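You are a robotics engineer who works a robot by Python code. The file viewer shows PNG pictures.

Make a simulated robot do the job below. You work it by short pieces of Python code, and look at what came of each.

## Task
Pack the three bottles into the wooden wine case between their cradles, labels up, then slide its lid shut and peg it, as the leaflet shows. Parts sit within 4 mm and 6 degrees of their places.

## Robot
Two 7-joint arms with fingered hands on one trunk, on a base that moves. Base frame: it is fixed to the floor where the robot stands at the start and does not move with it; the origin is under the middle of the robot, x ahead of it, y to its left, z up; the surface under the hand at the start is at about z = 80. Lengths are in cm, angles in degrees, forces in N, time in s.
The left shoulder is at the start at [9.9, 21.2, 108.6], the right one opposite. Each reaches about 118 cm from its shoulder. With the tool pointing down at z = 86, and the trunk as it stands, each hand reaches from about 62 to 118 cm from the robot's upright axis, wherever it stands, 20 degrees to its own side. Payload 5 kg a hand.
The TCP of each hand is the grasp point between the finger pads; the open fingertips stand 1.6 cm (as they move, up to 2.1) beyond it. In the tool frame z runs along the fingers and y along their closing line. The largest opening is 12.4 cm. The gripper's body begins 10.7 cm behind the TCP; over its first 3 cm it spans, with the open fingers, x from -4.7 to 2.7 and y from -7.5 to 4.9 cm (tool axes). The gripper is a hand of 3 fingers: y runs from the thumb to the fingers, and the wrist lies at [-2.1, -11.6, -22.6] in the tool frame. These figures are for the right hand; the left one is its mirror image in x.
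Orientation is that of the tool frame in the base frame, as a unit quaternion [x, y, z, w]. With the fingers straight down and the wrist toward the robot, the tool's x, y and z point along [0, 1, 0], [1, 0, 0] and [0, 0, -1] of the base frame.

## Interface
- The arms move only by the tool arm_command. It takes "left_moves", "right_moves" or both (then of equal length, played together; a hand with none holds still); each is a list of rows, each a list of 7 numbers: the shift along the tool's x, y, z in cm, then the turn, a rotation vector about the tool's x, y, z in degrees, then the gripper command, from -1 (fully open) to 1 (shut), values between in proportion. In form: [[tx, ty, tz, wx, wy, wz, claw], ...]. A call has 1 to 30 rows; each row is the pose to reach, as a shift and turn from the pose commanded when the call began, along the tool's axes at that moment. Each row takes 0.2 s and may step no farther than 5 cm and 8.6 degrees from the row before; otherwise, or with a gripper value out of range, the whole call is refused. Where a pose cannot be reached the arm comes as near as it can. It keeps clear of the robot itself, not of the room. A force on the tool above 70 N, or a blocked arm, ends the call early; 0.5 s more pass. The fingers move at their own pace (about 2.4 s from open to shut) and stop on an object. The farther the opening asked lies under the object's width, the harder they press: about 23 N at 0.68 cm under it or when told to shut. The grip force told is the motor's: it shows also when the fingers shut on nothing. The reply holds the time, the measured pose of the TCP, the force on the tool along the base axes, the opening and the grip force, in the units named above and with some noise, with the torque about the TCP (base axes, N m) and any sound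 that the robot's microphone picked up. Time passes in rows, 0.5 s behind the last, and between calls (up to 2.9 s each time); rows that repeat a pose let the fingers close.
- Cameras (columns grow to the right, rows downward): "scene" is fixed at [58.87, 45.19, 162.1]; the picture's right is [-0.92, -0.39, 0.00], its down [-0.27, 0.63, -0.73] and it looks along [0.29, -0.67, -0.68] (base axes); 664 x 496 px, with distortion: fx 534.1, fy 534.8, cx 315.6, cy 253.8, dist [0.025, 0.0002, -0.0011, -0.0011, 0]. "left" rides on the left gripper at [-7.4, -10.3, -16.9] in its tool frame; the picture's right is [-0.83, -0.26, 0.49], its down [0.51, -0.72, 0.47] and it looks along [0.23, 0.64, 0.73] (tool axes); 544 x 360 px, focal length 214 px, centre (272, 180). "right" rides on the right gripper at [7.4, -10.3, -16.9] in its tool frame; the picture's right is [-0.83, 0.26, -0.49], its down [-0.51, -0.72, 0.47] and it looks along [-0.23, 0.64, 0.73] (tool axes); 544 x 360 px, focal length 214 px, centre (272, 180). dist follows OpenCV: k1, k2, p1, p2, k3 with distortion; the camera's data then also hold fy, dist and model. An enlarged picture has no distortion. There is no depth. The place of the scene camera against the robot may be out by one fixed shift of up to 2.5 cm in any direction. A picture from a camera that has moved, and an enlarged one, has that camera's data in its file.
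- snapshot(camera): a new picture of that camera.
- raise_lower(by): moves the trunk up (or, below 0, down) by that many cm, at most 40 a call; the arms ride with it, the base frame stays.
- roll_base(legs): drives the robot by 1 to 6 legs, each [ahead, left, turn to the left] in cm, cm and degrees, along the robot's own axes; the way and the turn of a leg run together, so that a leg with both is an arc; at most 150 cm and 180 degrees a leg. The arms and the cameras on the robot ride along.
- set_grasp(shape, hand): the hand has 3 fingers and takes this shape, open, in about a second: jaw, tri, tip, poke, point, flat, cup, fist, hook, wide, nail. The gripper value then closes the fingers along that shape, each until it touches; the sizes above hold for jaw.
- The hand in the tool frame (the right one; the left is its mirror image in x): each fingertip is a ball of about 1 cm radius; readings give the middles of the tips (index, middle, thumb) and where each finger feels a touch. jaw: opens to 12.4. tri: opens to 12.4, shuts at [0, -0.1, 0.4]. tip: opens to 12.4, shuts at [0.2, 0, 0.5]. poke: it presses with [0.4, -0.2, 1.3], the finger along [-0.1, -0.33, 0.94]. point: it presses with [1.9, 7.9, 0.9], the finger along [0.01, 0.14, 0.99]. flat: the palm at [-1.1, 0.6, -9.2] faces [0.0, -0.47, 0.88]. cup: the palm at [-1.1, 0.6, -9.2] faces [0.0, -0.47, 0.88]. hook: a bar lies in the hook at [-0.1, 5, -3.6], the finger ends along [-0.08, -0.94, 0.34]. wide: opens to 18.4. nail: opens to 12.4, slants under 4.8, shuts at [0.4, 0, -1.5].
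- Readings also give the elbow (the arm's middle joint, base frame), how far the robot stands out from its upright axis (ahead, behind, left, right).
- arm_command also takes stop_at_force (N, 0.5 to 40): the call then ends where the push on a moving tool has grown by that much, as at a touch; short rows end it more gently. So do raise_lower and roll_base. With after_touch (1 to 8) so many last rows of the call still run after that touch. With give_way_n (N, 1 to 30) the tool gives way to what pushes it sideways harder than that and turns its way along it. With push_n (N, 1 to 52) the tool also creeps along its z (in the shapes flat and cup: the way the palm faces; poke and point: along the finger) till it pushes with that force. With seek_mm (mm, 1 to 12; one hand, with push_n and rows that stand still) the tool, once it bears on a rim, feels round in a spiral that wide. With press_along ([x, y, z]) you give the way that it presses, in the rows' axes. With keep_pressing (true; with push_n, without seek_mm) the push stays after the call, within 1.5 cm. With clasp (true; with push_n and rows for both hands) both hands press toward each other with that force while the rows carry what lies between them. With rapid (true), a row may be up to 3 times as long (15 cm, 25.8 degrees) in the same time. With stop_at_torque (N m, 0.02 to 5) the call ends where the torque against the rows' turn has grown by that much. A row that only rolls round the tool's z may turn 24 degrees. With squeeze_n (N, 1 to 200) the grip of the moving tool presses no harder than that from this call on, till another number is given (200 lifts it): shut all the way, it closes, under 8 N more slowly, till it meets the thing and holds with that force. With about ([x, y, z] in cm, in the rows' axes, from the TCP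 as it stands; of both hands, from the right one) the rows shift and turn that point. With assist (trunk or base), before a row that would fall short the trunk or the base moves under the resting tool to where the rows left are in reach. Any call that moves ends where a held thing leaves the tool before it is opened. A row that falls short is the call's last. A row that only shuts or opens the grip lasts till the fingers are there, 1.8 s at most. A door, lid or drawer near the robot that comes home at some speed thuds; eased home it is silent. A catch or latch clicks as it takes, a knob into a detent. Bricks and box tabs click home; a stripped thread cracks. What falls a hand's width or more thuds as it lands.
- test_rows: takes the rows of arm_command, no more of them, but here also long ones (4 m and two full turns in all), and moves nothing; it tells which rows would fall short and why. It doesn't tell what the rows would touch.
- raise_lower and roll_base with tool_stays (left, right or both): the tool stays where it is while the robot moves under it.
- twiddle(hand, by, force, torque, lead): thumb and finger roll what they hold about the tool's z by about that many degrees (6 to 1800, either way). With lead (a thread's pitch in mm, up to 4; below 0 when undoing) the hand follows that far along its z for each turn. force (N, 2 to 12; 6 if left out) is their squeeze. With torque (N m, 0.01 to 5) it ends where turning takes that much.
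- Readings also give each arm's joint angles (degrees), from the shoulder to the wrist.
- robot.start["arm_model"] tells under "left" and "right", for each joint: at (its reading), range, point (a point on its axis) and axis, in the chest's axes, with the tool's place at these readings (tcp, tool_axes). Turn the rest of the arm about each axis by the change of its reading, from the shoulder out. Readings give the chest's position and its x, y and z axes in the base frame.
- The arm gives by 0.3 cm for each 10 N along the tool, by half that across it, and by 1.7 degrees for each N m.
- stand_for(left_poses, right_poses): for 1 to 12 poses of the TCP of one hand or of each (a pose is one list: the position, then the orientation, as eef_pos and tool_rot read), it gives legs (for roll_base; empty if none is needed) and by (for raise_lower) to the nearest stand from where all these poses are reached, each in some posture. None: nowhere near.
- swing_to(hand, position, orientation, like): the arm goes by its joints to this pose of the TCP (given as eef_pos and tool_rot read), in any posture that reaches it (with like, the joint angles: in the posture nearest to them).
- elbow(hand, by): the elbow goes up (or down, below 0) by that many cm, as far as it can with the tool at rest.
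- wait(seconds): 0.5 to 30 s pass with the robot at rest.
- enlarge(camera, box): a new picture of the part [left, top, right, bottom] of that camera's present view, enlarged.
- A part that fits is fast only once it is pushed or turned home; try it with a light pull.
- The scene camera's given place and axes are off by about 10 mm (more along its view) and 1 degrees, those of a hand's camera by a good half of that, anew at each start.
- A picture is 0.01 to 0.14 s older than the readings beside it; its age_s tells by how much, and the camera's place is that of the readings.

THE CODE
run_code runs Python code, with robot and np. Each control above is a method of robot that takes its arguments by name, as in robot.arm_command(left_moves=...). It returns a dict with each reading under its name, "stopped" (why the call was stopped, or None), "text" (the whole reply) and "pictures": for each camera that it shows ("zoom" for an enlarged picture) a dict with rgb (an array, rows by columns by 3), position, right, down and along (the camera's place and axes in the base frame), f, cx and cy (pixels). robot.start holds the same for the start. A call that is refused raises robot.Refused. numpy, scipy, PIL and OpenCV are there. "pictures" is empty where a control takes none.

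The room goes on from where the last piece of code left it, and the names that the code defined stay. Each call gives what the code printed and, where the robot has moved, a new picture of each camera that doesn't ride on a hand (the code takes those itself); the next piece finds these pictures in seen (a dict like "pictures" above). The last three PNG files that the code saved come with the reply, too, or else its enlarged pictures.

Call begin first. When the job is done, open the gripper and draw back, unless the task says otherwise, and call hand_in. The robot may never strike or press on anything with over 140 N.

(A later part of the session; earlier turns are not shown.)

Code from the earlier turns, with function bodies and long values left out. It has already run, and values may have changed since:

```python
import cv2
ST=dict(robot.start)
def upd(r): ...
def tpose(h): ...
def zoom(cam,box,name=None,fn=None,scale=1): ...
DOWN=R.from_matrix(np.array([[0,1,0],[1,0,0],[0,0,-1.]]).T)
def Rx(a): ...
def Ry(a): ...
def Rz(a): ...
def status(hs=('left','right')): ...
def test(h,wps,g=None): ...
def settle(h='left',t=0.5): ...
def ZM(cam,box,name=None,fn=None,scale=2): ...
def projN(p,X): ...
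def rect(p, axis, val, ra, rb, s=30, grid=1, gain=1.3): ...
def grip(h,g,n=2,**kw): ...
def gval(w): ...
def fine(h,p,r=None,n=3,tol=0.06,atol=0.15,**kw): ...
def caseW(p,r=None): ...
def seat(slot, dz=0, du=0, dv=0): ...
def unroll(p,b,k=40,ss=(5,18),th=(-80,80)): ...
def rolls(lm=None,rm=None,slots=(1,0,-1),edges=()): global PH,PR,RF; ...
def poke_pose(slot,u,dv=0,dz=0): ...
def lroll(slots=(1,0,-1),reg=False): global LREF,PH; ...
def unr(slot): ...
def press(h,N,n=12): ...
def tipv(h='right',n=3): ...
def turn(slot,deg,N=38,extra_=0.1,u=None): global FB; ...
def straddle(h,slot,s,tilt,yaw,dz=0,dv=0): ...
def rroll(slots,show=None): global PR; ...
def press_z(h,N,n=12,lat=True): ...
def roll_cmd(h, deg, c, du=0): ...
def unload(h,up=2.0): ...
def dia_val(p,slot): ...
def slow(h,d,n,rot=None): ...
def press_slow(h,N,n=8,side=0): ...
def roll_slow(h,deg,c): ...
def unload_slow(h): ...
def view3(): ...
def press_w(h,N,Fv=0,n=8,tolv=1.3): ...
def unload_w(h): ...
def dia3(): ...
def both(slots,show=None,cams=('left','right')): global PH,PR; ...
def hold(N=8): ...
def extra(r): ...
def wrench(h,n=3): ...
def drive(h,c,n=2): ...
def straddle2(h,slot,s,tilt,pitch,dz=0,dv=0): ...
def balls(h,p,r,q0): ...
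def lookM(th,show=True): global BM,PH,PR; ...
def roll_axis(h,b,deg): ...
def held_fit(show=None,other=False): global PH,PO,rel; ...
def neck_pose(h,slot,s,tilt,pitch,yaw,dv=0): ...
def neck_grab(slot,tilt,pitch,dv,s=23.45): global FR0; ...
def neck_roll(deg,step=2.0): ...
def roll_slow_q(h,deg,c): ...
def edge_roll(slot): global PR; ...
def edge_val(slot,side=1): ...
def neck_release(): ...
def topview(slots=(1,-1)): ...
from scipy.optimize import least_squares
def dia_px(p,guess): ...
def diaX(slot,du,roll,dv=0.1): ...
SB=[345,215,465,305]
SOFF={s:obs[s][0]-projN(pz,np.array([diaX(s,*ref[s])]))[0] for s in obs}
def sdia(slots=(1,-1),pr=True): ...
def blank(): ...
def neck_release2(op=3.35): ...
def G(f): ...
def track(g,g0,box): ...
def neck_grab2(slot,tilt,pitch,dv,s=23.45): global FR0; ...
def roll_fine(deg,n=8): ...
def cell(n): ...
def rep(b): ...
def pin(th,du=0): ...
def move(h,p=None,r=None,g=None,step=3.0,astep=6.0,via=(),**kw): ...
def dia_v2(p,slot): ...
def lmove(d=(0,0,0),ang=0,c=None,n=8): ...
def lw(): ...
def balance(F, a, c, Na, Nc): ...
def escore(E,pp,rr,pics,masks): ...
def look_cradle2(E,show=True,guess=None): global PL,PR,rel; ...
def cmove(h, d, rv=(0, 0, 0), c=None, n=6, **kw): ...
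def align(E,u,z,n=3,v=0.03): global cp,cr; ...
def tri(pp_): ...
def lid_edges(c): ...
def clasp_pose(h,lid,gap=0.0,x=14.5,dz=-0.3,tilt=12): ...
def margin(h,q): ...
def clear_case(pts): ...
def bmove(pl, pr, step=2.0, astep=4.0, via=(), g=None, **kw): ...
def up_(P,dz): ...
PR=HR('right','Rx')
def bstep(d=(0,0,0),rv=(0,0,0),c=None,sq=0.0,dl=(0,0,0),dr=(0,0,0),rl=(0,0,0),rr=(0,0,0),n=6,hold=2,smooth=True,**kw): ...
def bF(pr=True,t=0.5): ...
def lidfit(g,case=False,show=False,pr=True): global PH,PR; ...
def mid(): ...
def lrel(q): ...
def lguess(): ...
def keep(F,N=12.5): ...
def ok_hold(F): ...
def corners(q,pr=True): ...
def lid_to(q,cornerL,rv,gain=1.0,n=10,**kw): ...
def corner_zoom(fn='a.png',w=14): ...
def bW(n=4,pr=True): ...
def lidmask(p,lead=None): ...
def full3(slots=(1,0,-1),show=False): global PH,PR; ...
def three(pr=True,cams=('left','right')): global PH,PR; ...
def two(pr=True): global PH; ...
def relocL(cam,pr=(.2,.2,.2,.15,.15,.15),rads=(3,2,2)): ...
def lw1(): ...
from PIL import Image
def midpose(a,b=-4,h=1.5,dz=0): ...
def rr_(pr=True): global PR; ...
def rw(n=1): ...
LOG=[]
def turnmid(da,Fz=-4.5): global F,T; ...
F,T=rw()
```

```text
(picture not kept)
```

```python
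p0,r0=tpose('right'); move('right',p0+[-0.3,0,2.5],r0,step=0.4,stop_at_force=1.5); move('right',p0+[-1,0,7],r0,step=1,stop_at_force=2); sdia((1,0,-1))
grip('right',gval(0.1),3,squeeze_n=4)
rp=Rz(90)*DOWN; tp=caseW([-4.9,-0.05,10.55])+[0.1,0.2,0]
move('right',tp+[0,0,4],rp,step=1.5,stop_at_force=3); fine('right',tp+[0,0,2],rp); WR0=wrench('right'); move('right',tp,rp,step=0.4,stop_at_force=1.5); rw(); sdia((1,0,-1))
for i in range(12):
    slow('right',[-0.25,0,0],5); F,T=rw(); 
    if F[0]>6: break
sdia((1,0,-1)); z=zoom('scene',[345,195,485,315],fn='a.png'); blank()
```

```text
scene {1: (-0.16, 9.3, 1687), 0: (0.31, -4.4, 1177), -1: (0.11, -9.6, 930)}
right opening 0.0 grip 4.1 tips [[0.39, 0.48, 0.5], [-1.26, -0.47, -6.0], [-0.03, -1.06, 0.37]] 
   F [-0.   0.6  0.2] T about axis -4.2 p [74.94 -3.4  90.51] rx -0.1 open 0.0 4.0 None
   scene {1: (-0.16, 9.2, 1686), 0: (0.31, -4.3, 1181)}
   F [0.1 0.1 0.1] T about axis 2.1 p [74.76 -3.5  90.37] rx -0.1 open 0.0 4.4 None
   F [-0.1  0.2 -0.1] T about axis 0.8 p [74.42 -3.34 90.45] rx -0.1 open 0.0 3.2 None
   F [0.8 0.5 0.2] T about axis -0.9 p [74.3  -3.26 90.25] rx -0.1 open 0.0 4.3 None
   F [1.6 0.5 0.5] T about axis -2.5 p [74.04 -3.38 90.51] rx -0.1 open 0.0 3.8 None
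   F [3.6 0.3 0.8] T about axis -3.4 p [73.9  -3.31 90.38] rx -0.1 open 0.0 4.0 None
   F [1.5 0.4 0.1] T about axis -4.8 p [73.48 -3.31 90.44] rx -0.1 open 0.0 4.1 None
   F [3.8 0.5 0.5] T about axis -3.0 p [73.5  -3.39 90.5 ] rx -0.1 open 0.0 4.2 None
   F [1.9 0.3 0. ] T about axis -1.2 p [73.08 -3.28 90.41] rx -0.1 open 0.0 3.9 None
   F [4.2 0.9 0.5] T about axis -3.5 p [72.91 -3.35 90.43] rx -0.1 open 0.0 4.0 None
   F [4.8 0.2 0.2] T about axis 0.5 p [72.71 -3.32 90.43] rx -0.1 open 0.0 4.0 [[0.77, 0.25, 0.19], None, None]
   F [5.3 0.6 0.4] T about axis -3.2 p [72.61 -3.35 90.36] rx -0.1 open 0.0 3.8 [[0.74, 0.32, 0.2], None, None]
   F [5.4 1.1 0.3] T about axis -7.1 p [72.16 -3.43 90.38] rx 0.0 open 0.0 4.2 [[0.71, 0.42, 0.21], None, None]
   scene {1: (-0.18, 9.1, 1685), 0: (0.3, -4.7, 1181)}
at 4909 s; pictures: scene, a.png, z.png
```

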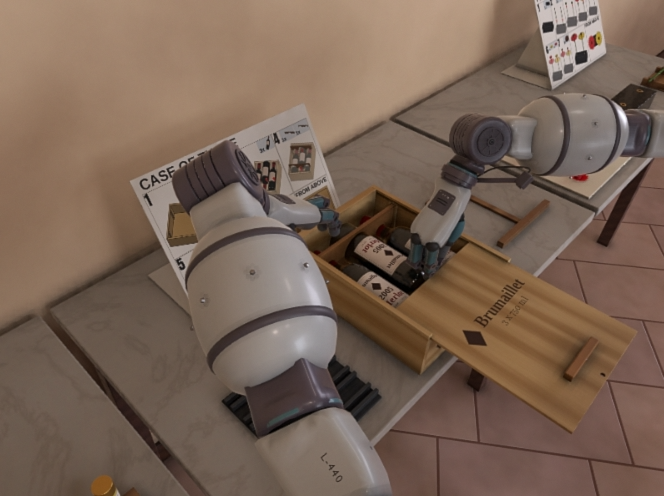

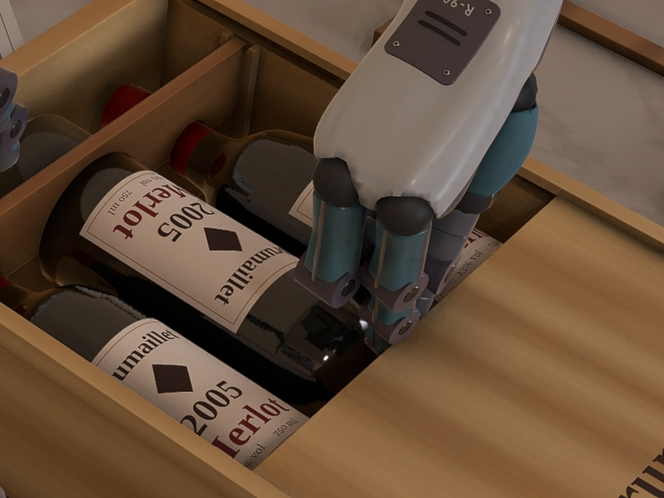

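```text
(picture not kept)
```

```python
slow('right',[0.8,0,0],6); rw(); p0,r0=tpose('right'); move('right',p0+[1,0,5],r0,step=1,stop_at_force=3)
move('right',[86,-17,101],Rz(90)*DOWN,stop_at_force=5); sdia((1,0,-1))
move('left',[86,10,101],Rz(-90)*DOWN,stop_at_force=5); settle()
LEAD=8.4
o=full3(show=True); 
a=rect(PR,'z',79.9+10.33,(-17,10),(62,82),s=30,gain=1.2); a.save('a.png'); blank()
```

```text
F [-0.   0.2  0.2] T about axis -1.3 p [72.69 -3.31 90.35] rx -0.1 open 0.0 4.5 None
   scene {1: (-0.17, 9.3, 1688), 0: (0.3, -4.5, 1180), -1: (0.1, -9.6, 931)}
corr [-0.03 -0.18  0.14] [-0.04 -0.14 -0.19]
  dia 1 [[-0.25, 10.46, 2.34], None]
  slot  1 du -0.19 | dv body 0.23 neck 0.25 | dz body -0.06 neck 0.08 | roll 7.0 [78] med 0.16
  dia 0 [[0.21, -2.28, 2.25], [0.12, 1.39, 2.46]]
  slot  0 du 0.11 | dv body 0.20 neck 0.21 | dz body 0.22 neck 0.19 | roll -4.2 [78, 80] med 0.41
  dia -1 [[0.04, -7.45, 2.1], [-0.04, -5.21, 2.41]]
  slot -1 du 0.04 | dv body 0.48 neck 0.36 | dz body 0.15 neck 0.09 | roll -13.3 [68, 61] med 0.38
at 4929 s; pictures: scene, b.png, a.png, z.png
```

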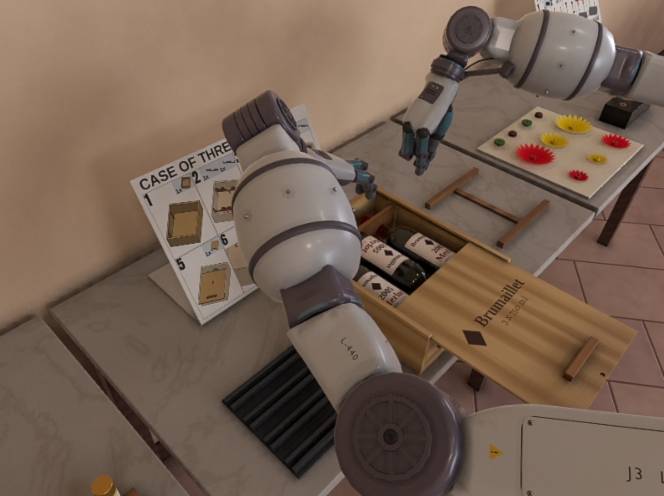

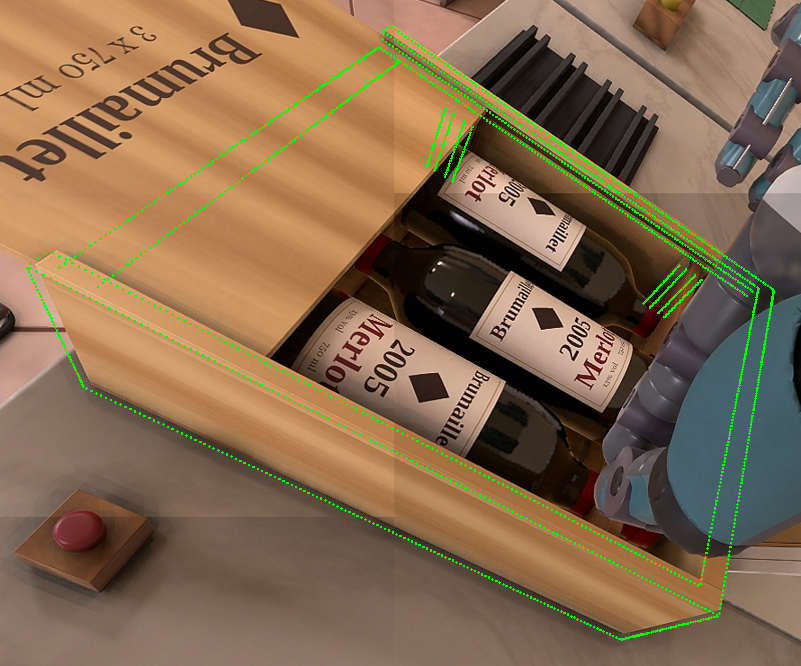

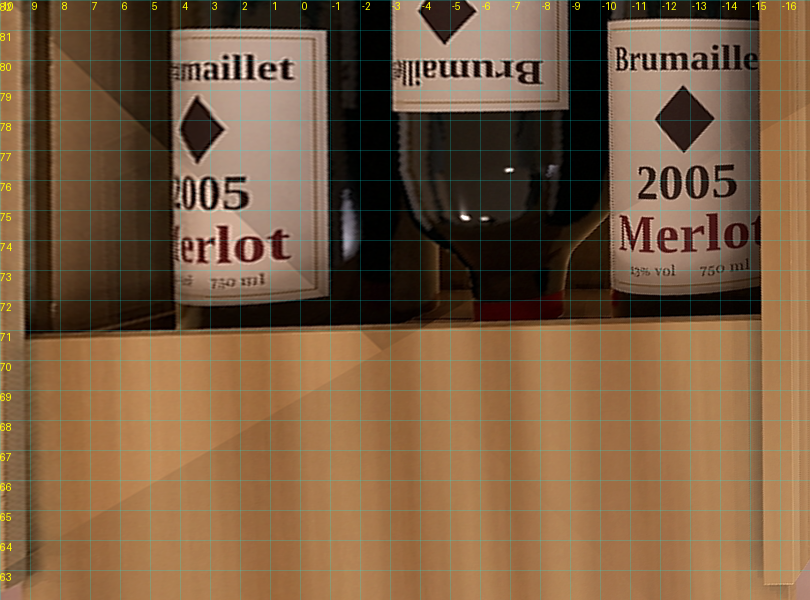

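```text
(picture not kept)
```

```python
move('left',[82,22,101],Rz(-80)*DOWN,stop_at_force=5)
grip('right',gval(3.6),3,squeeze_n=200); print(ST['right_fingertips'])
CR=caseW([2.8,-7.92,4.95])+[0.12,0.2,-0.08]
def toppose(C,a,h=3.46,dz=0,hand='right',b=-3):
    r=Rx(a)*Ry(b)*Rz(90 if hand=='right' else -90)*DOWN; t=np.array(ST[hand+'_fingertips']); m=(t[0]+t[2])/2
    return C+Rx(a).apply([0,0,h])-r.apply(m)+[0,0,dz],r
p,r=toppose(CR,-3); test('right',[(p+[0,0,6],r),(p,r),toppose(CR,-18)])
move('right',p+[0,0.5,6],r,step=1.5,stop_at_force=3); move('right',p+[0,0.2,2],r,step=0.7,stop_at_force=2); fine('right',p+[0,0,1.0],r); CM=CR; WR0=wrench('right'); rw(); sdia((1,0,-1))
for i in range(8):
    slow('right',[0,0,-0.2],4); F,T=rw()
    if F[2]>2: break
sdia((1,0,-1)); z=zoom('scene',[345,195,485,315],fn='a.png'); blank()
```

```text
right opening 3.45 grip 0.1 tips [[0.19, 2.73, 0.55], [-1.28, -0.38, -5.63], [0.03, -2.89, 0.32]] 
[[0.19, 2.73, 0.55], [-1.28, -0.38, -5.63], [0.03, -2.89, 0.32]]
every row is in reach
right fingertips at the last pose, as now bent (base frame): [[74.0, -37.5, 87.0], [74.6, -38.9, 93.8], [72.1, -42.5, 88.8]]
   F [ 0.2 -0.3  0.2] T about axis 1.0 p [ 82.93 -10.97  89.68] rx -2.9 open 3.48 0.1 None
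   scene {1: (-0.17, 9.2, 1686), 0: (0.31, -5.0, 1175), -1: (0.1, -9.6, 935)}
   F [0.1 0.9 1. ] T about axis -10.5 p [ 83.02 -10.86  89.52] rx -3.0 open 3.48 0.1 [None, None, [0.09, -4.84, -1.29]]
   F [-0.1  2.5  2.6] T about axis -28.7 p [ 82.99 -10.84  89.45] rx -3.2 open 3.42 0.0 [None, None, [0.1, -4.9, -1.39]]
   scene {1: (-0.17, 9.1, 1681), 0: (0.31, -5.1, 1176), -1: (0.1, -9.7, 937)}
at 4951 s; pictures: scene, a.png, z.png
```

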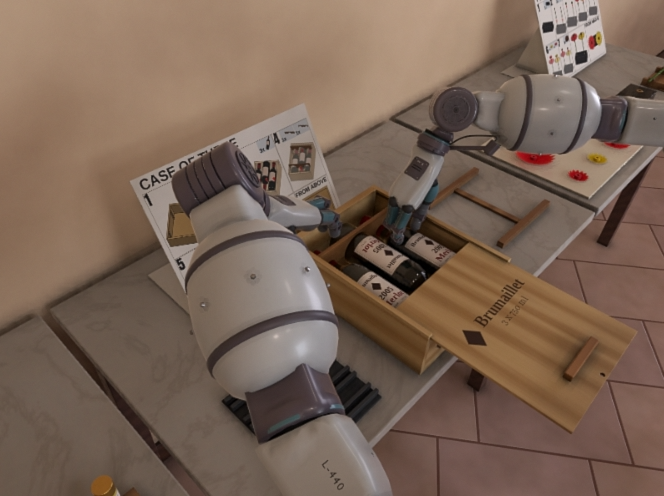

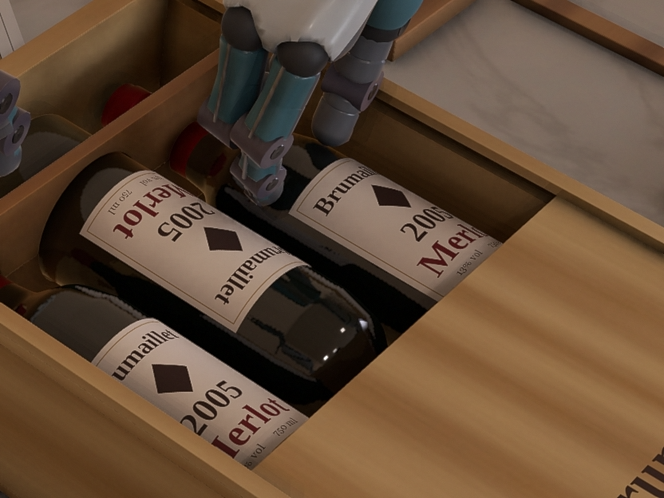

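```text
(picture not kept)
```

```python
cmove('right',[0,0.2,0.6],n=4); grip('right',gval(3.05),3)
t=np.array(ST['right_fingertips']); half=np.linalg.norm(t[0]-t[2])/2; hh=np.sqrt(4.5**2-half**2); print(half,hh)
p,r=toppose(CR,-8,hh); move('right',p+[0,0,1.0],r,step=0.4,astep=2,stop_at_force=2); fine('right',p+[0,0,0.7],r); WR0=wrench('right'); rw(); sdia((1,0,-1))
for i in range(8):
    slow('right',[0,0,-0.17],4); F,T=rw()
    if F[2]>2: break
sdia((1,0,-1)); z=zoom('scene',[345,195,485,315],fn='a.png'); blank()
```

```text
right opening 3.32 grip 0.0 tips [[0.16, 2.39, 0.51], [-1.34, -0.35, -5.72], [0.03, -2.62, 0.25]] 
2.5092130240376163 3.7354852429102166
   F [ 0.  -0.2  0.2] T about axis -0.2 p [ 82.96 -10.66  89.52] rx -8.1 open 3.32 0.1 None
   scene {1: (-0.17, 9.3, 1689), 0: (0.31, -4.9, 1182), -1: (0.1, -9.7, 936)}
   F [-0.  -0.1  0.3] T about axis 0.0 p [ 82.95 -10.49  89.47] rx -8.1 open 3.32 0.1 None
   F [-0.3 -0.1  0. ] T about axis 2.4 p [ 82.92 -10.71  89.14] rx -8.1 open 3.32 0.0 None
   F [ 0.2 -0.3  0.4] T about axis -0.7 p [ 82.79 -10.53  88.97] rx -8.1 open 3.32 0.1 None
   F [0.3 0.  0.5] T about axis -6.6 p [ 82.78 -10.58  88.99] rx -8.1 open 3.33 0.0 None
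   F [-0.8 -0.7  2.6] T about axis 0.2 p [ 82.81 -10.62  88.9 ] rx -8.1 open 2.93 0.9 [[0.23, 1.77, 1.05], None, [0.13, -1.82, 1.03]]
   scene {1: (-0.17, 9.2, 1685), 0: (0.31, -5.3, 1170), -1: (0.1, -9.4, 937)}
at 4968 s; pictures: scene, a.png, z.png
```

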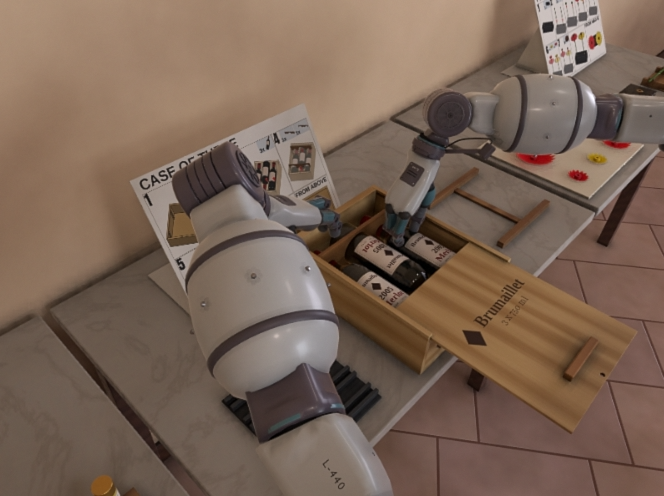

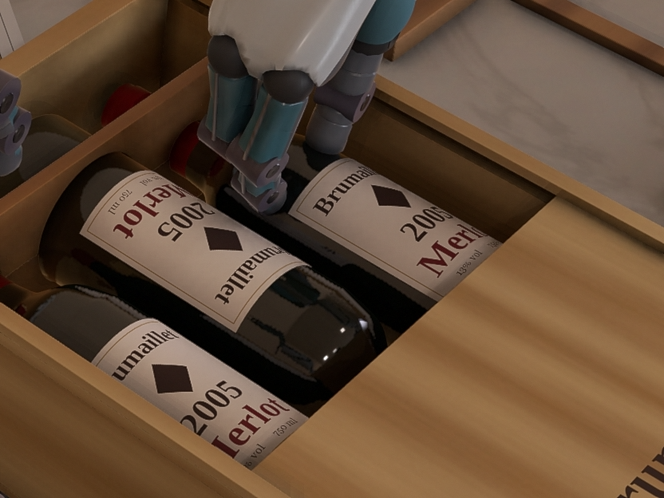

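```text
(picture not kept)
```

```python
def turntop(da,Fz,Fy=0,n=5,gy=0.015):
    global F,T
    p0,r0=tpose('right'); a=np.degrees(np.arcsin(r0.apply([0,0,1])[1])); c=p0+r0.apply([0,-0.1,0.4])-Rx(a).apply([0,0,hh])
    cmove('right',[np.clip(F[0]*0.02,-.06,.06),np.clip((F[1]-Fy)*gy,-.08,.08),np.clip((F[2]-Fz)*0.03,-.2,.2)],(-da,0,0),c=c,n=n); F,T=rw(1); o=sdia((1,0,-1)); LOG.append((F,T,o)); return o
for i in range(5):
    o=turntop(0,17)
    if F[2]>14.5: break
for i in range(6):
    o=turntop(1.4,17,gy=0.008)
    if abs(T)>60 or (-1 in o and o[-1][1]>1): break
blank()
```

```text
F [-0.4 -0.3  5.9] T about axis 0.4 p [ 82.92 -10.66  88.73] rx -8.2 open 2.86 1.2 [[0.26, 1.81, 1.14], None, [0.01, -1.91, 1.02]]
   scene {1: (-0.17, 9.2, 1685), 0: (0.31, -5.3, 1173), -1: (0.09, -9.4, 938)}
   F [-0.1 -0.6  9. ] T about axis -5.1 p [ 82.73 -10.62  88.7 ] rx -8.2 open 3.09 0.9 [[0.3, 1.88, 1.08], None, [0.05, -1.86, 0.89]]
   scene {1: (-0.17, 9.2, 1685), 0: (0.31, -5.4, 1171), -1: (0.1, -9.7, 933)}
   F [-0.9 -0.6 11.3] T about axis -3.7 p [ 82.88 -10.59  88.69] rx -8.3 open 3.09 0.3 [[0.25, 1.89, 1.08], None, [-0.04, -2.06, 1.01]]
   scene {1: (-0.17, 9.2, 1685), 0: (0.32, -5.5, 1170), -1: (0.11, -9.6, 926)}
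   F [-0.2 -1.  14.6] T about axis -10.0 p [ 82.89 -10.5   88.49] rx -8.3 open 3.07 0.6 [[0.18, 1.91, 1.04], None, [0.05, -2.08, 0.95]]
   scene {1: (-0.17, 9.2, 1687), 0: (0.31, -5.5, 1170), -1: (0.1, -9.6, 933)}
   F [ 0.1 -1.1 13.7] T about axis -7.0 p [ 82.9  -10.49  88.52] rx -9.4 open 3.2 5.2 [[0.19, 1.89, 0.98], None, [-0.01, -2.13, 0.85]]
   scene {1: (-0.18, 9.3, 1685), 0: (0.31, -5.6, 1169), -1: (0.1, -9.5, 931)}
   F [-0.   1.3 14.8] T about axis 4.2 p [ 82.87 -10.36  88.35] rx -11.0 open 3.13 2.3 [[0.19, 2.01, 1.14], None, [0.08, -2.28, 0.82]]
   scene {1: (-0.17, 9.2, 1686), 0: (0.31, -5.8, 1175), -1: (0.09, -9.1, 937)}
   F [-0.6  0.5 16.1] T about axis 13.4 p [ 82.88 -10.18  88.24] rx -12.2 open 3.07 4.7 [[0.27, 2.11, 1.21], None, [-0.03, -2.3, 0.77]]
   scene {1: (-0.17, 9.2, 1686), 0: (0.32, -5.9, 1177), -1: (0.09, -8.3, 953)}
   F [ 0.2  0.4 14.9] T about axis 9.3 p [ 82.91 -10.09  88.45] rx -13.6 open 3.27 4.9 [[0.46, 2.21, 1.31], None, [0.0, -2.33, 0.82]]
   scene {1: (-0.18, 9.2, 1687), 0: (0.32, -6.0, 1182), -1: (0.09, -7.5, 967)}
   F [-0.1 -0.8 15.7] T about axis 18.0 p [82.78 -9.97 88.26] rx -15.0 open 3.24 4.8 [[0.4, 2.3, 1.42], None, [-0.03, -2.44, 0.79]]
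   scene {1: (-0.18, 9.3, 1686), 0: (0.32, -5.9, 1186), -1: (0.09, -6.4, 988)}
   F [ 0.5  0.5 16.4] T about axis 57.9 p [82.78 -9.96 88.28] rx -15.8 open 3.26 4.7 [[0.39, 2.2, 1.34], None, [-0.05, -2.34, 0.74]]
   scene {1: (-0.18, 9.2, 1687), 0: (0.32, -6.2, 1183), -1: (0.1, -5.4, 1011)}
at 4991 s; pictures: scene, z.png
```

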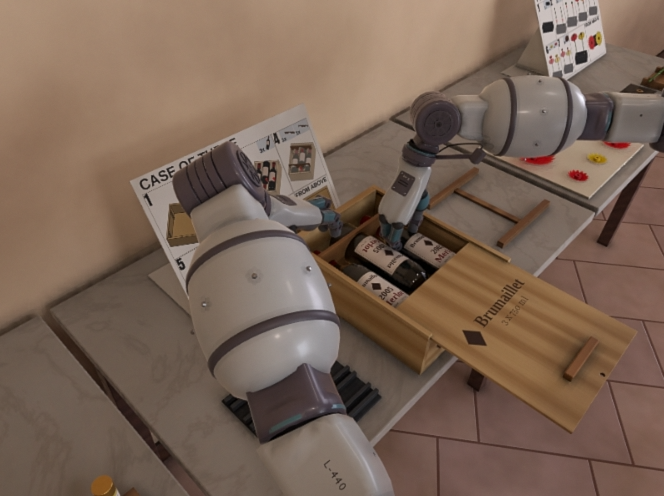

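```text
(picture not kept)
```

```python
rw(3); print(ST['right_fingertips']); status('right')
z=zoom('scene',[345,205,455,295],fn='a.png',scale=1.6); z2=zoom('left',[200,90,380,230],fn='b.png',scale=2); blank()
```

```text
F [ 0.2  0.7 16.3] T about axis 42.4 p [82.78 -9.95 88.29] rx -16.1 open 3.21 2.5 [[0.23, 4.14, -0.79], None, [-0.06, -2.33, 0.87]]
[[0.15, 2.34, 0.36], [-1.27, -0.35, -6.42], [-0.02, -2.79, 0.45]]
right p [82.77 -9.97 88.28] rv/DOWN [-15.25  10.06  89.73] F [-0.15 -0.17 15.5 ] T [0.38 0.02 0.04] open 3.21 grip 2.5
    q [92.3, 27.2, -76.1, 74.0, 85.2, -72.8, -48.8] elbow [ 50.02 -43.3  114.5 ]
at 4993 s; pictures: scene, a.png, b.png, z.png
```

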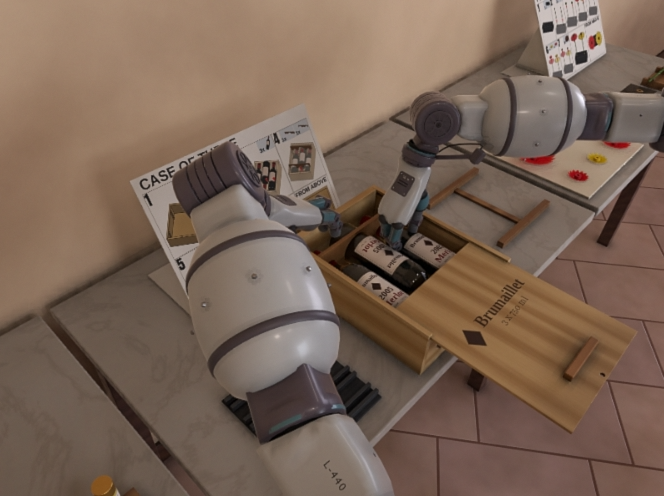

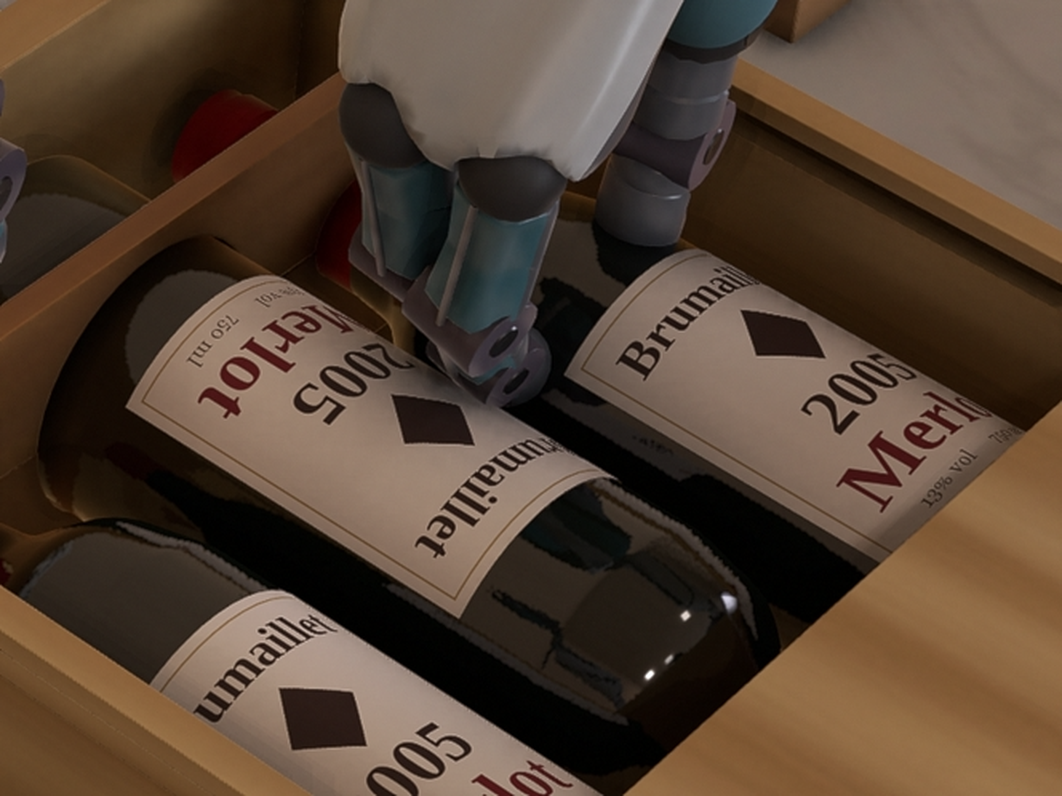

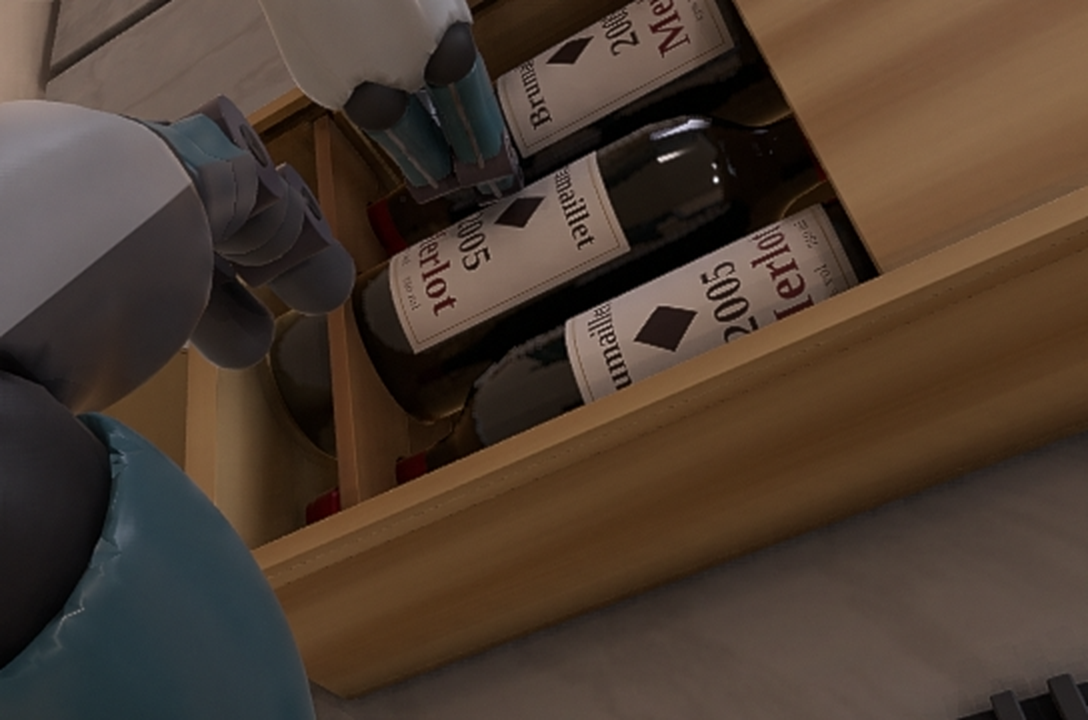

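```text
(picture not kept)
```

```python
for i in range(5):
    o=turntop(-0.8,0,gy=0.015)
    if F[2]<1: break
p0,r0=tpose('right'); move('right',p0+[0,0,2],r0,step=0.5); move('right',p0+[0,-3,12],r0,step=2,stop_at_force=4)
def now(): return ST.get('time')
for i in range(6):
    r=upd(robot.wait(seconds=10)); print(r['time'],end=''); sdia((1,0,-1))
blank()
```

```text
F [-0.1 -0.1 12.1] T about axis 23.3 p [82.78 -9.99 88.29] rx -15.8 open 3.12 3.6 [[0.4, 2.11, 1.26], None, [-0.02, -2.28, 0.74]]
   scene {1: (-0.18, 9.2, 1689), 0: (0.32, -5.8, 1180), -1: (0.1, -5.8, 1004)}
   F [ 1.1  0.4 10.4] T about axis 3.1 p [82.71 -9.95 88.34] rx -14.9 open 3.24 4.9 [[0.25, 2.16, 1.2], None, [0.03, -2.24, 0.74]]
   scene {1: (-0.18, 9.2, 1686), 0: (0.32, -6.9, 1166), -1: (0.09, -6.0, 1008)}
   F [ 0.3 -0.3  7.1] T about axis -0.9 p [ 82.79 -10.17  88.36] rx -14.1 open 3.19 4.6 [[0.27, 1.99, 1.08], None, [0.04, -2.15, 0.76]]
   scene {1: (-0.18, 9.2, 1687), 0: (0.32, -6.9, 1158), -1: (0.09, -7.1, 993)}
   F [0.3 0.1 4.1] T about axis 1.5 p [ 82.83 -10.19  88.63] rx -13.6 open 3.08 1.2 [[0.19, 1.85, 1.14], None, [0.01, -2.07, 0.73]]
   scene {1: (-0.18, 9.2, 1687), 0: (0.32, -6.9, 1152), -1: (0.08, -7.3, 989)}
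   F [0.5 0.3 4.6] T about axis 3.6 p [ 82.73 -10.28  88.48] rx -12.9 open 2.88 0.3 [[0.28, 2.01, 1.07], None, [0.09, -2.08, 0.91]]
   scene {1: (-0.18, 9.2, 1685), 0: (0.32, -7.0, 1153), -1: (0.09, -8.4, 967)}
  >> stopped in row 5 (right hand): the held thing left the tool; the commanded pose is now the measured one
STOPPED: stopped in row 5 (right hand): the held thing left the tool; the commanded pose is now the measured one
  off by [ 0.08 -0.17 -0.93] 0.2
Traceback (most recent call last):
  File "code322", line 7, in <module>
    r=upd(robot.wait(seconds=10)); print(r['time'],end=''); sdia((1,0,-1))
                                         ~^^^^^^^^
KeyError: 'time'
at 5020 s; pictures: scene, 9603_zoom.png, 9606_zoom.png, 9609_zoom.png
```

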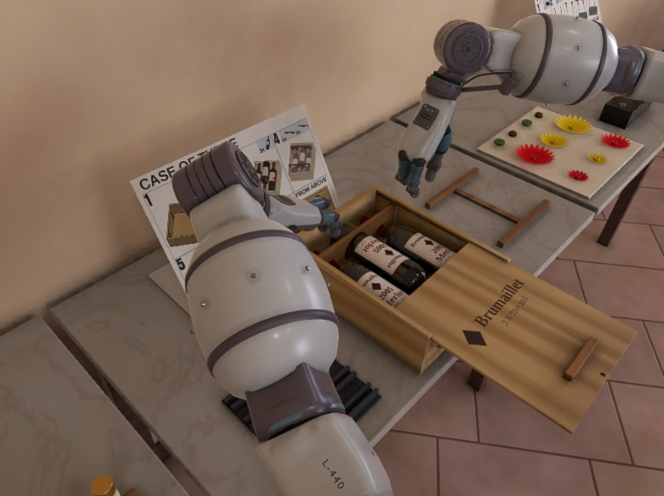

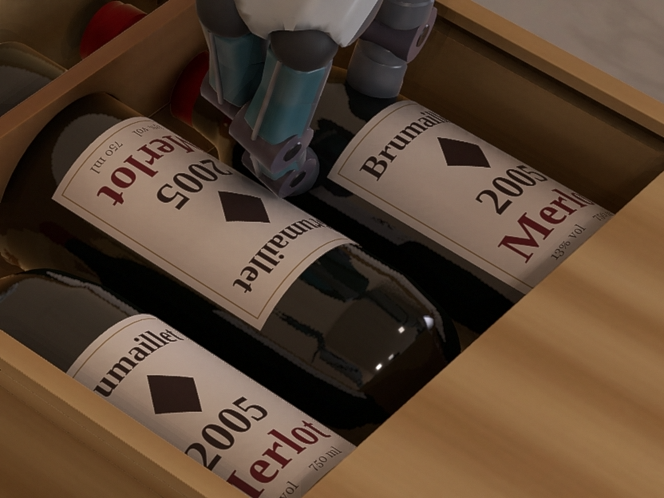

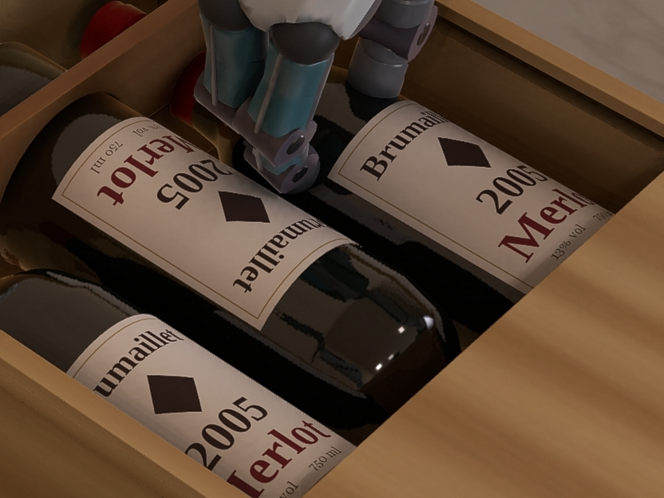

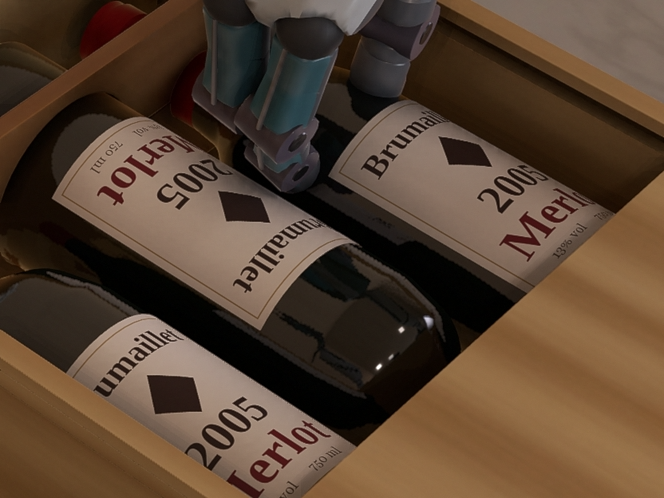

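```python
print([k for k in r.keys() if 'time' in k.lower() or k in('t',)], r['text'][:120])
for i in range(7):
    sdia((1,0,-1)); r=upd(robot.wait(seconds=10))
blank()
```

```text
['time_s'] time_s: 5020.5
left_eef_pos: [84.42, -9.59, 101.01]
left_tool_rot: [0.994, -0.105, 0.004, 0.0]
left_force: [0.3, 0.1, 0.
   scene {1: (-0.17, 9.4, 1691), 0: (0.31, -6.7, 1127), -1: (0.09, -8.4, 963)}
   scene {1: (-0.17, 9.4, 1691), 0: (0.31, -6.7, 1127), -1: (0.09, -8.4, 963)}
   scene {1: (-0.17, 9.4, 1690), 0: (0.31, -6.7, 1128), -1: (0.09, -8.4, 964)}
   scene {1: (-0.17, 9.4, 1690), 0: (0.31, -6.7, 1127), -1: (0.09, -8.4, 963)}
   scene {1: (-0.17, 9.4, 1690), 0: (0.31, -6.7, 1127), -1: (0.09, -8.4, 963)}
   scene {1: (-0.17, 9.4, 1690), 0: (0.31, -6.7, 1127), -1: (0.09, -8.4, 963)}
   scene {1: (-0.17, 9.4, 1690), 0: (0.31, -6.7, 1127), -1: (0.09, -8.4, 964)}
at 5090 s; pictures: scene, z.png
```

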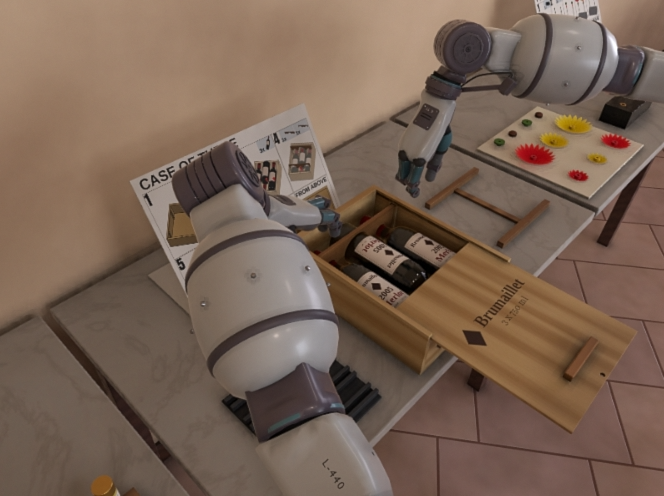

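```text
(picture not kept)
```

```python
p=ZM('scene',SB); D0=sdia((1,0,-1))
ims=[]
for s in (1,0,-1):
    im,S,T_=unroll(p,seat(s,dv=0.1),ss=(6,17.5),th=(-70,70)); ims.append(np.clip(im*1.4,0,255).astype('uint8')); print(im.shape,S[0,0],S[-1,-1],T_[0,0],T_[-1,-1],S[0,-1])
Image.fromarray(np.concatenate(ims,1)).save('a.png'); blank()
```

```text
   scene {1: (-0.17, 9.4, 1688), 0: (0.31, -6.7, 1127), -1: (0.09, -8.4, 964)}
(460, 360, 3) 17.4875 6.012500000000652 -69.80538118371915 69.93092890593334 17.4875
(460, 360, 3) 17.4875 6.012500000000652 -69.80538118371915 69.93092890593334 17.4875
(460, 360, 3) 17.4875 6.012500000000652 -69.80538118371915 69.93092890593334 17.4875
at 5090 s; pictures: a.png, z.png
```

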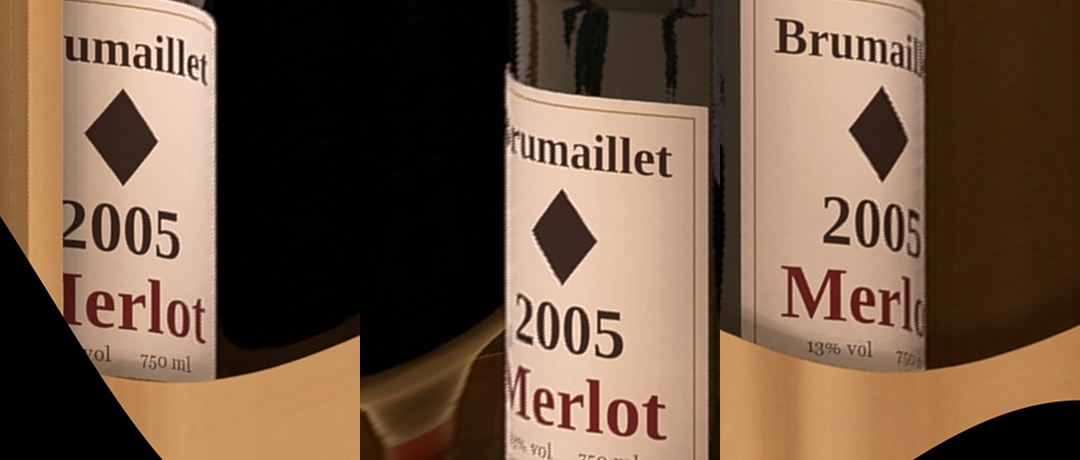

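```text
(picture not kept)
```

```python
def unr(p,s):
    q=dict(p); q['cx']=p['cx']+SOFF[s][0]; q['cy']=p['cy']+SOFF[s][1]
    im,S,T_=unroll(q,seat(s,dv=0.1),ss=(6,17.5),th=(-70,70)); return im
REFI={s:unr(p,s) for s in (1,0,-1)}; REFD=dict(D0)
Image.fromarray(np.clip(np.concatenate([REFI[s] for s in (1,0,-1)],1)*1.4,0,255).astype('uint8')).save('a.png'); blank(); print(SOFF)
```

```text
{1: array([-43.86,  -2.43]), -1: array([-39.3 ,  -1.32]), 0: array([-41.58,  -1.88])}
at 5090 s; pictures: a.png, z.png
```

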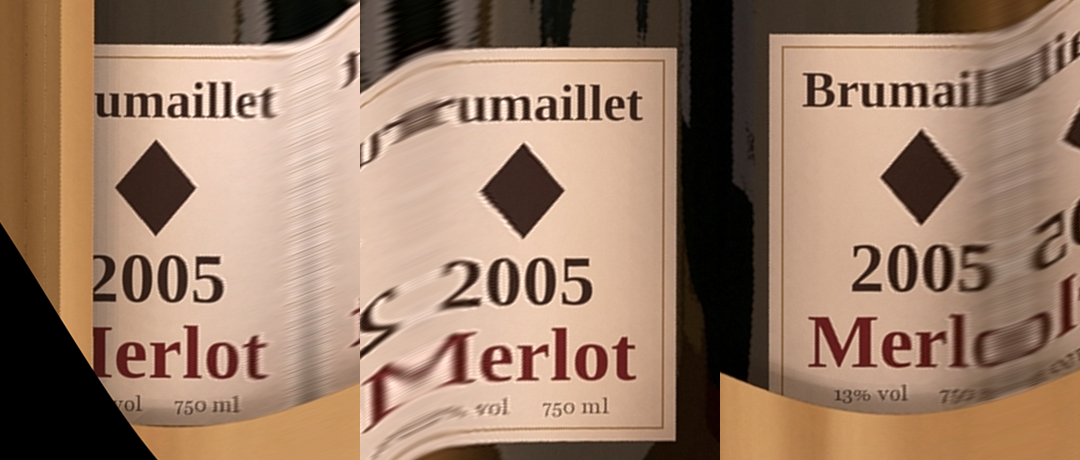

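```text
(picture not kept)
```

```python
TPL={1:(70,128,112,215),0:(75,130,150,285),-1:(62,118,80,200)}
def hp(im):
    g=np.log(im.astype('float32').mean(-1)+8); return g-cv2.GaussianBlur(g,(0,0),12)
def trk(pr=True):
    p=ZM('scene',SB); out={}; txt=[]
    for s in (1,0,-1):
        r0,r1,c0,c1=TPL[s]; A=hp(unr(p,s)); t=hp(REFI[s])[r0:r1,c0:c1]; m=58
        M=cv2.matchTemplate(A[r0-30:r1+30,c0-m:c1+m],t,cv2.TM_CCOEFF_NORMED); i,j=np.unravel_index(M.argmax(),M.shape); q=M.max()
        if q>0.5 and 0<i<M.shape[0]-1 and 0<j<M.shape[1]-1:
            sub=lambda a,b,c:0.5*(a-c)/(a-2*b+c); di=i-30+sub(*M[i-1:i+2,j]); dj=j-m+sub(*M[i,j-1:j+2]); sg=1 if s else -1
            out[s]=(REFD[s][0]-sg*di/40,REFD[s][1]-sg*np.degrees(dj/40/3.68))
        o=dia_px(p,projN(p,np.array([diaX(s,0,0)]))[0]+SOFF[s]); d=None
        if o is not None: d=least_squares(lambda y:projN(p,np.array([diaX(s,y[0],y[1])]))[0]+SOFF[s]-o[0],[0,0]).x
        txt.append(('%5.1f u%5.2f'%out[s][::-1] if s in out else '   --     ')+(' (d%5.1f)'%d[1] if d is not None else ' (d --)'))
    if pr: print('      L '+txt[0]+' | M '+txt[1]+' | R '+txt[2])
    return out
trk()
CL=caseW([-6.9,8.03,4.95])+[0.12,0.2,-0.08]
p,r=toppose(CL,6,hh,b=-2); test('right',[(p+[0,0,8],r),(p,r),toppose(CL,20,hh,b=-2)])
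p,r=toppose(caseW([-6.9,-7.92,4.95]),-6,hh,b=-2); test('right',[(p+[0,0,8],r),(p,r),toppose(caseW([-6.9,-7.92,4.95]),-20,hh,b=-2)])
status(); blank()
```

```text
L   9.4 u-0.17 (d  9.4) | M  -6.7 u 0.31 (d -6.7) | R  -8.4 u 0.09 (d -8.4)
every row is in reach
right fingertips at the last pose, as now bent (base frame): [[69.9, -21.5, 89.1], [69.3, -26.5, 93.9], [68.3, -26.0, 87.4]]
every row is in reach
right fingertips at the last pose, as now bent (base frame): [[64.8, -34.1, 87.4], [65.8, -35.2, 94.3], [63.3, -38.6, 89.3]]
left p [ 82.02  22.16 101.01] rv/DOWN [  0.41  -0.28 -80.46] F [ 0.5   0.09 -0.2 ] T [-0.02 -0.01  0.02] open 18.35 grip 0.0
    q [81.8, 42.5, -45.2, 79.0, 93.1, -84.8, -53.8] elbow [ 41.48  48.41 112.32]
right p [ 82.85 -13.25 100.35] rv/DOWN [-12.48   7.71  89.59] F [ 0.22 -0.02  0.9 ] T [-0.01 -0.02  0.04] open 2.73 grip 0.1
    q [97.8, 32.2, -71.3, 78.8, 91.4, -79.3, -47.8] elbow [ 49.09 -47.45 119.79]
at 5090 s; pictures: scene, z.png
```

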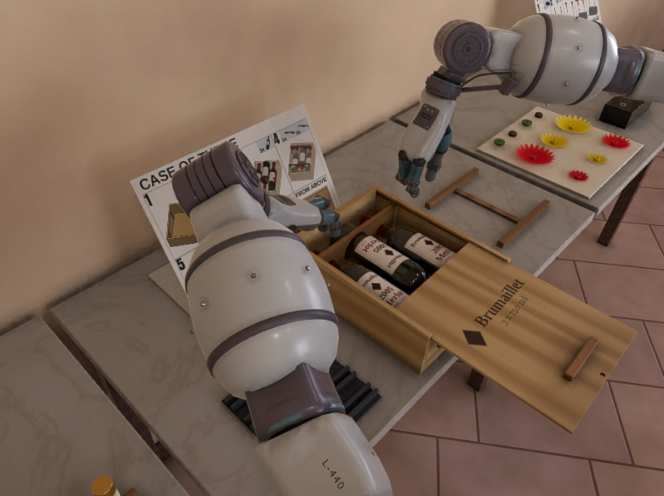

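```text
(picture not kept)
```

```python
move('left',[85,27,101],Rz(-75)*DOWN,stop_at_force=5)
grip('right',gval(4),2); grip('right',gval(3.0),3)
t=np.array(ST['right_fingertips']); half=np.linalg.norm(t[0]-t[2])/2; hh=np.sqrt(4.52**2-half**2); print(half,hh)
CM=CL; p,r=toppose(CL,6,hh,b=-2)
move('right',p+[0.6,-0.6,6],r,via=[(p+[2,-4,11],r)],step=2,stop_at_force=3); move('right',p+[0.2,-0.2,2],r,step=0.7,stop_at_force=2); fine('right',p+[0,0,1.2],r); WR0=wrench('right'); rw(); trk()
for i in range(10):
    slow('right',[0,0,-0.18],4); F,T=rw()
    if np.linalg.norm(F)>2: break
trk(); z=zoom('scene',[345,215,485,335],fn='a.png',scale=1.3); blank()
```

```text
right opening 3.48 grip 0.0 tips [[0.09, 3.06, 0.51], [-1.24, -0.42, -5.72], [-0.05, -3.09, 0.32]] 
right opening 2.79 grip 0.0 tips [[0.13, 2.55, 0.46], [-1.24, -0.52, -5.72], [0.0, -2.62, 0.39]] 
2.586053943752914 3.707118152959249
   F [ 0.  -0.2 -0.1] T about axis -1.5 p [72.88  4.3  90.1 ] rx 6.0 open 2.86 0.1 None
      L   9.4 u-0.17 (d 10.5) | M    --      (d --) | R    --      (d --)
   F [ 0.2 -0.2  0.3] T about axis 4.9 p [73.04  4.2  89.95] rx 6.0 open 2.86 0.0 None
   F [-0.4  0.2  0.1] T about axis -0.6 p [72.97  4.38 89.77] rx 6.0 open 2.86 0.1 None
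   F [ 0.2 -0.   0.2] T about axis 1.7 p [73.04  4.21 89.58] rx 6.0 open 2.86 0.2 None
   F [-0.3 -0.3 -0.2] T about axis 0.2 p [73.04  4.37 89.36] rx 6.0 open 2.86 0.0 None
   F [-0.3 -0.1  0.8] T about axis -0.1 p [73.09  4.3  89.25] rx 5.9 open 2.87 2.8 [[0.34, 2.18, 1.37], None, [0.05, -1.81, 1.13]]
   F [ 1.1 -1.2  4.1] T about axis 0.7 p [73.11  4.18 89.16] rx 5.9 open 2.93 0.9 [[0.2, 1.92, 1.25], None, [-0.03, -1.78, 1.18]]
      L   9.7 u-0.18 (d 13.3) | M    --      (d --) | R    --      (d  3.0)
at 5127 s; pictures: scene, a.png, z.png
```

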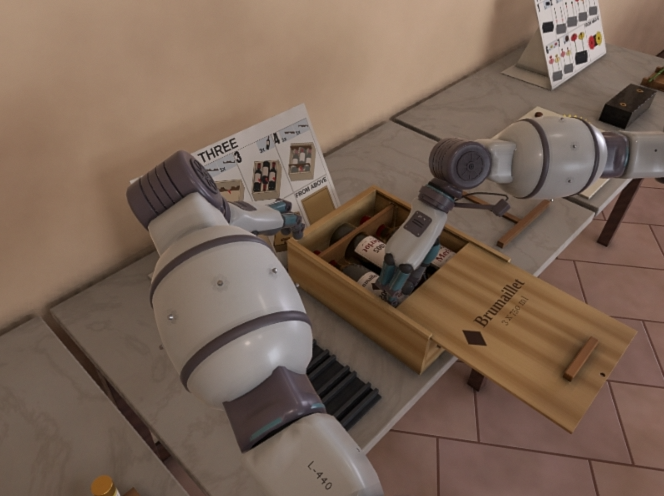

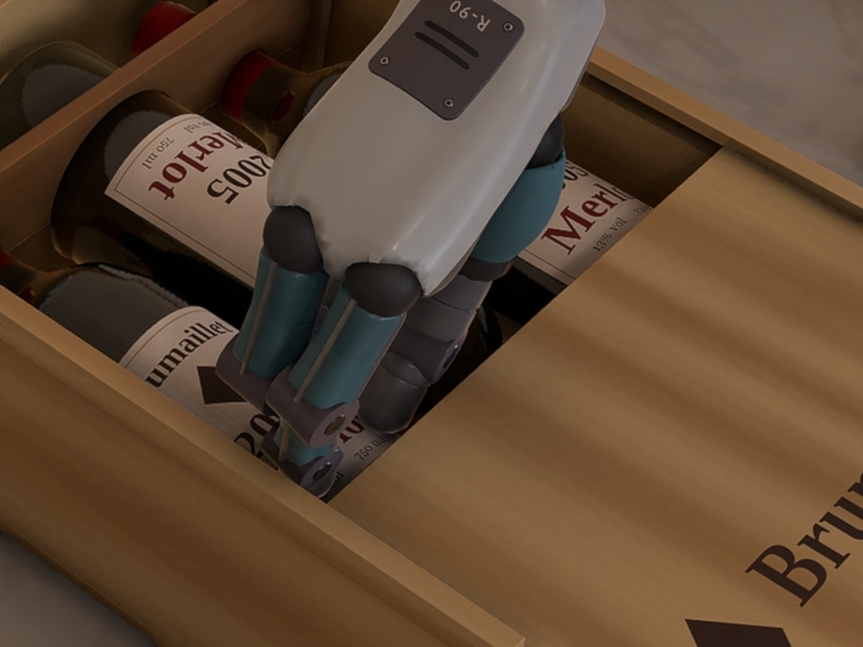

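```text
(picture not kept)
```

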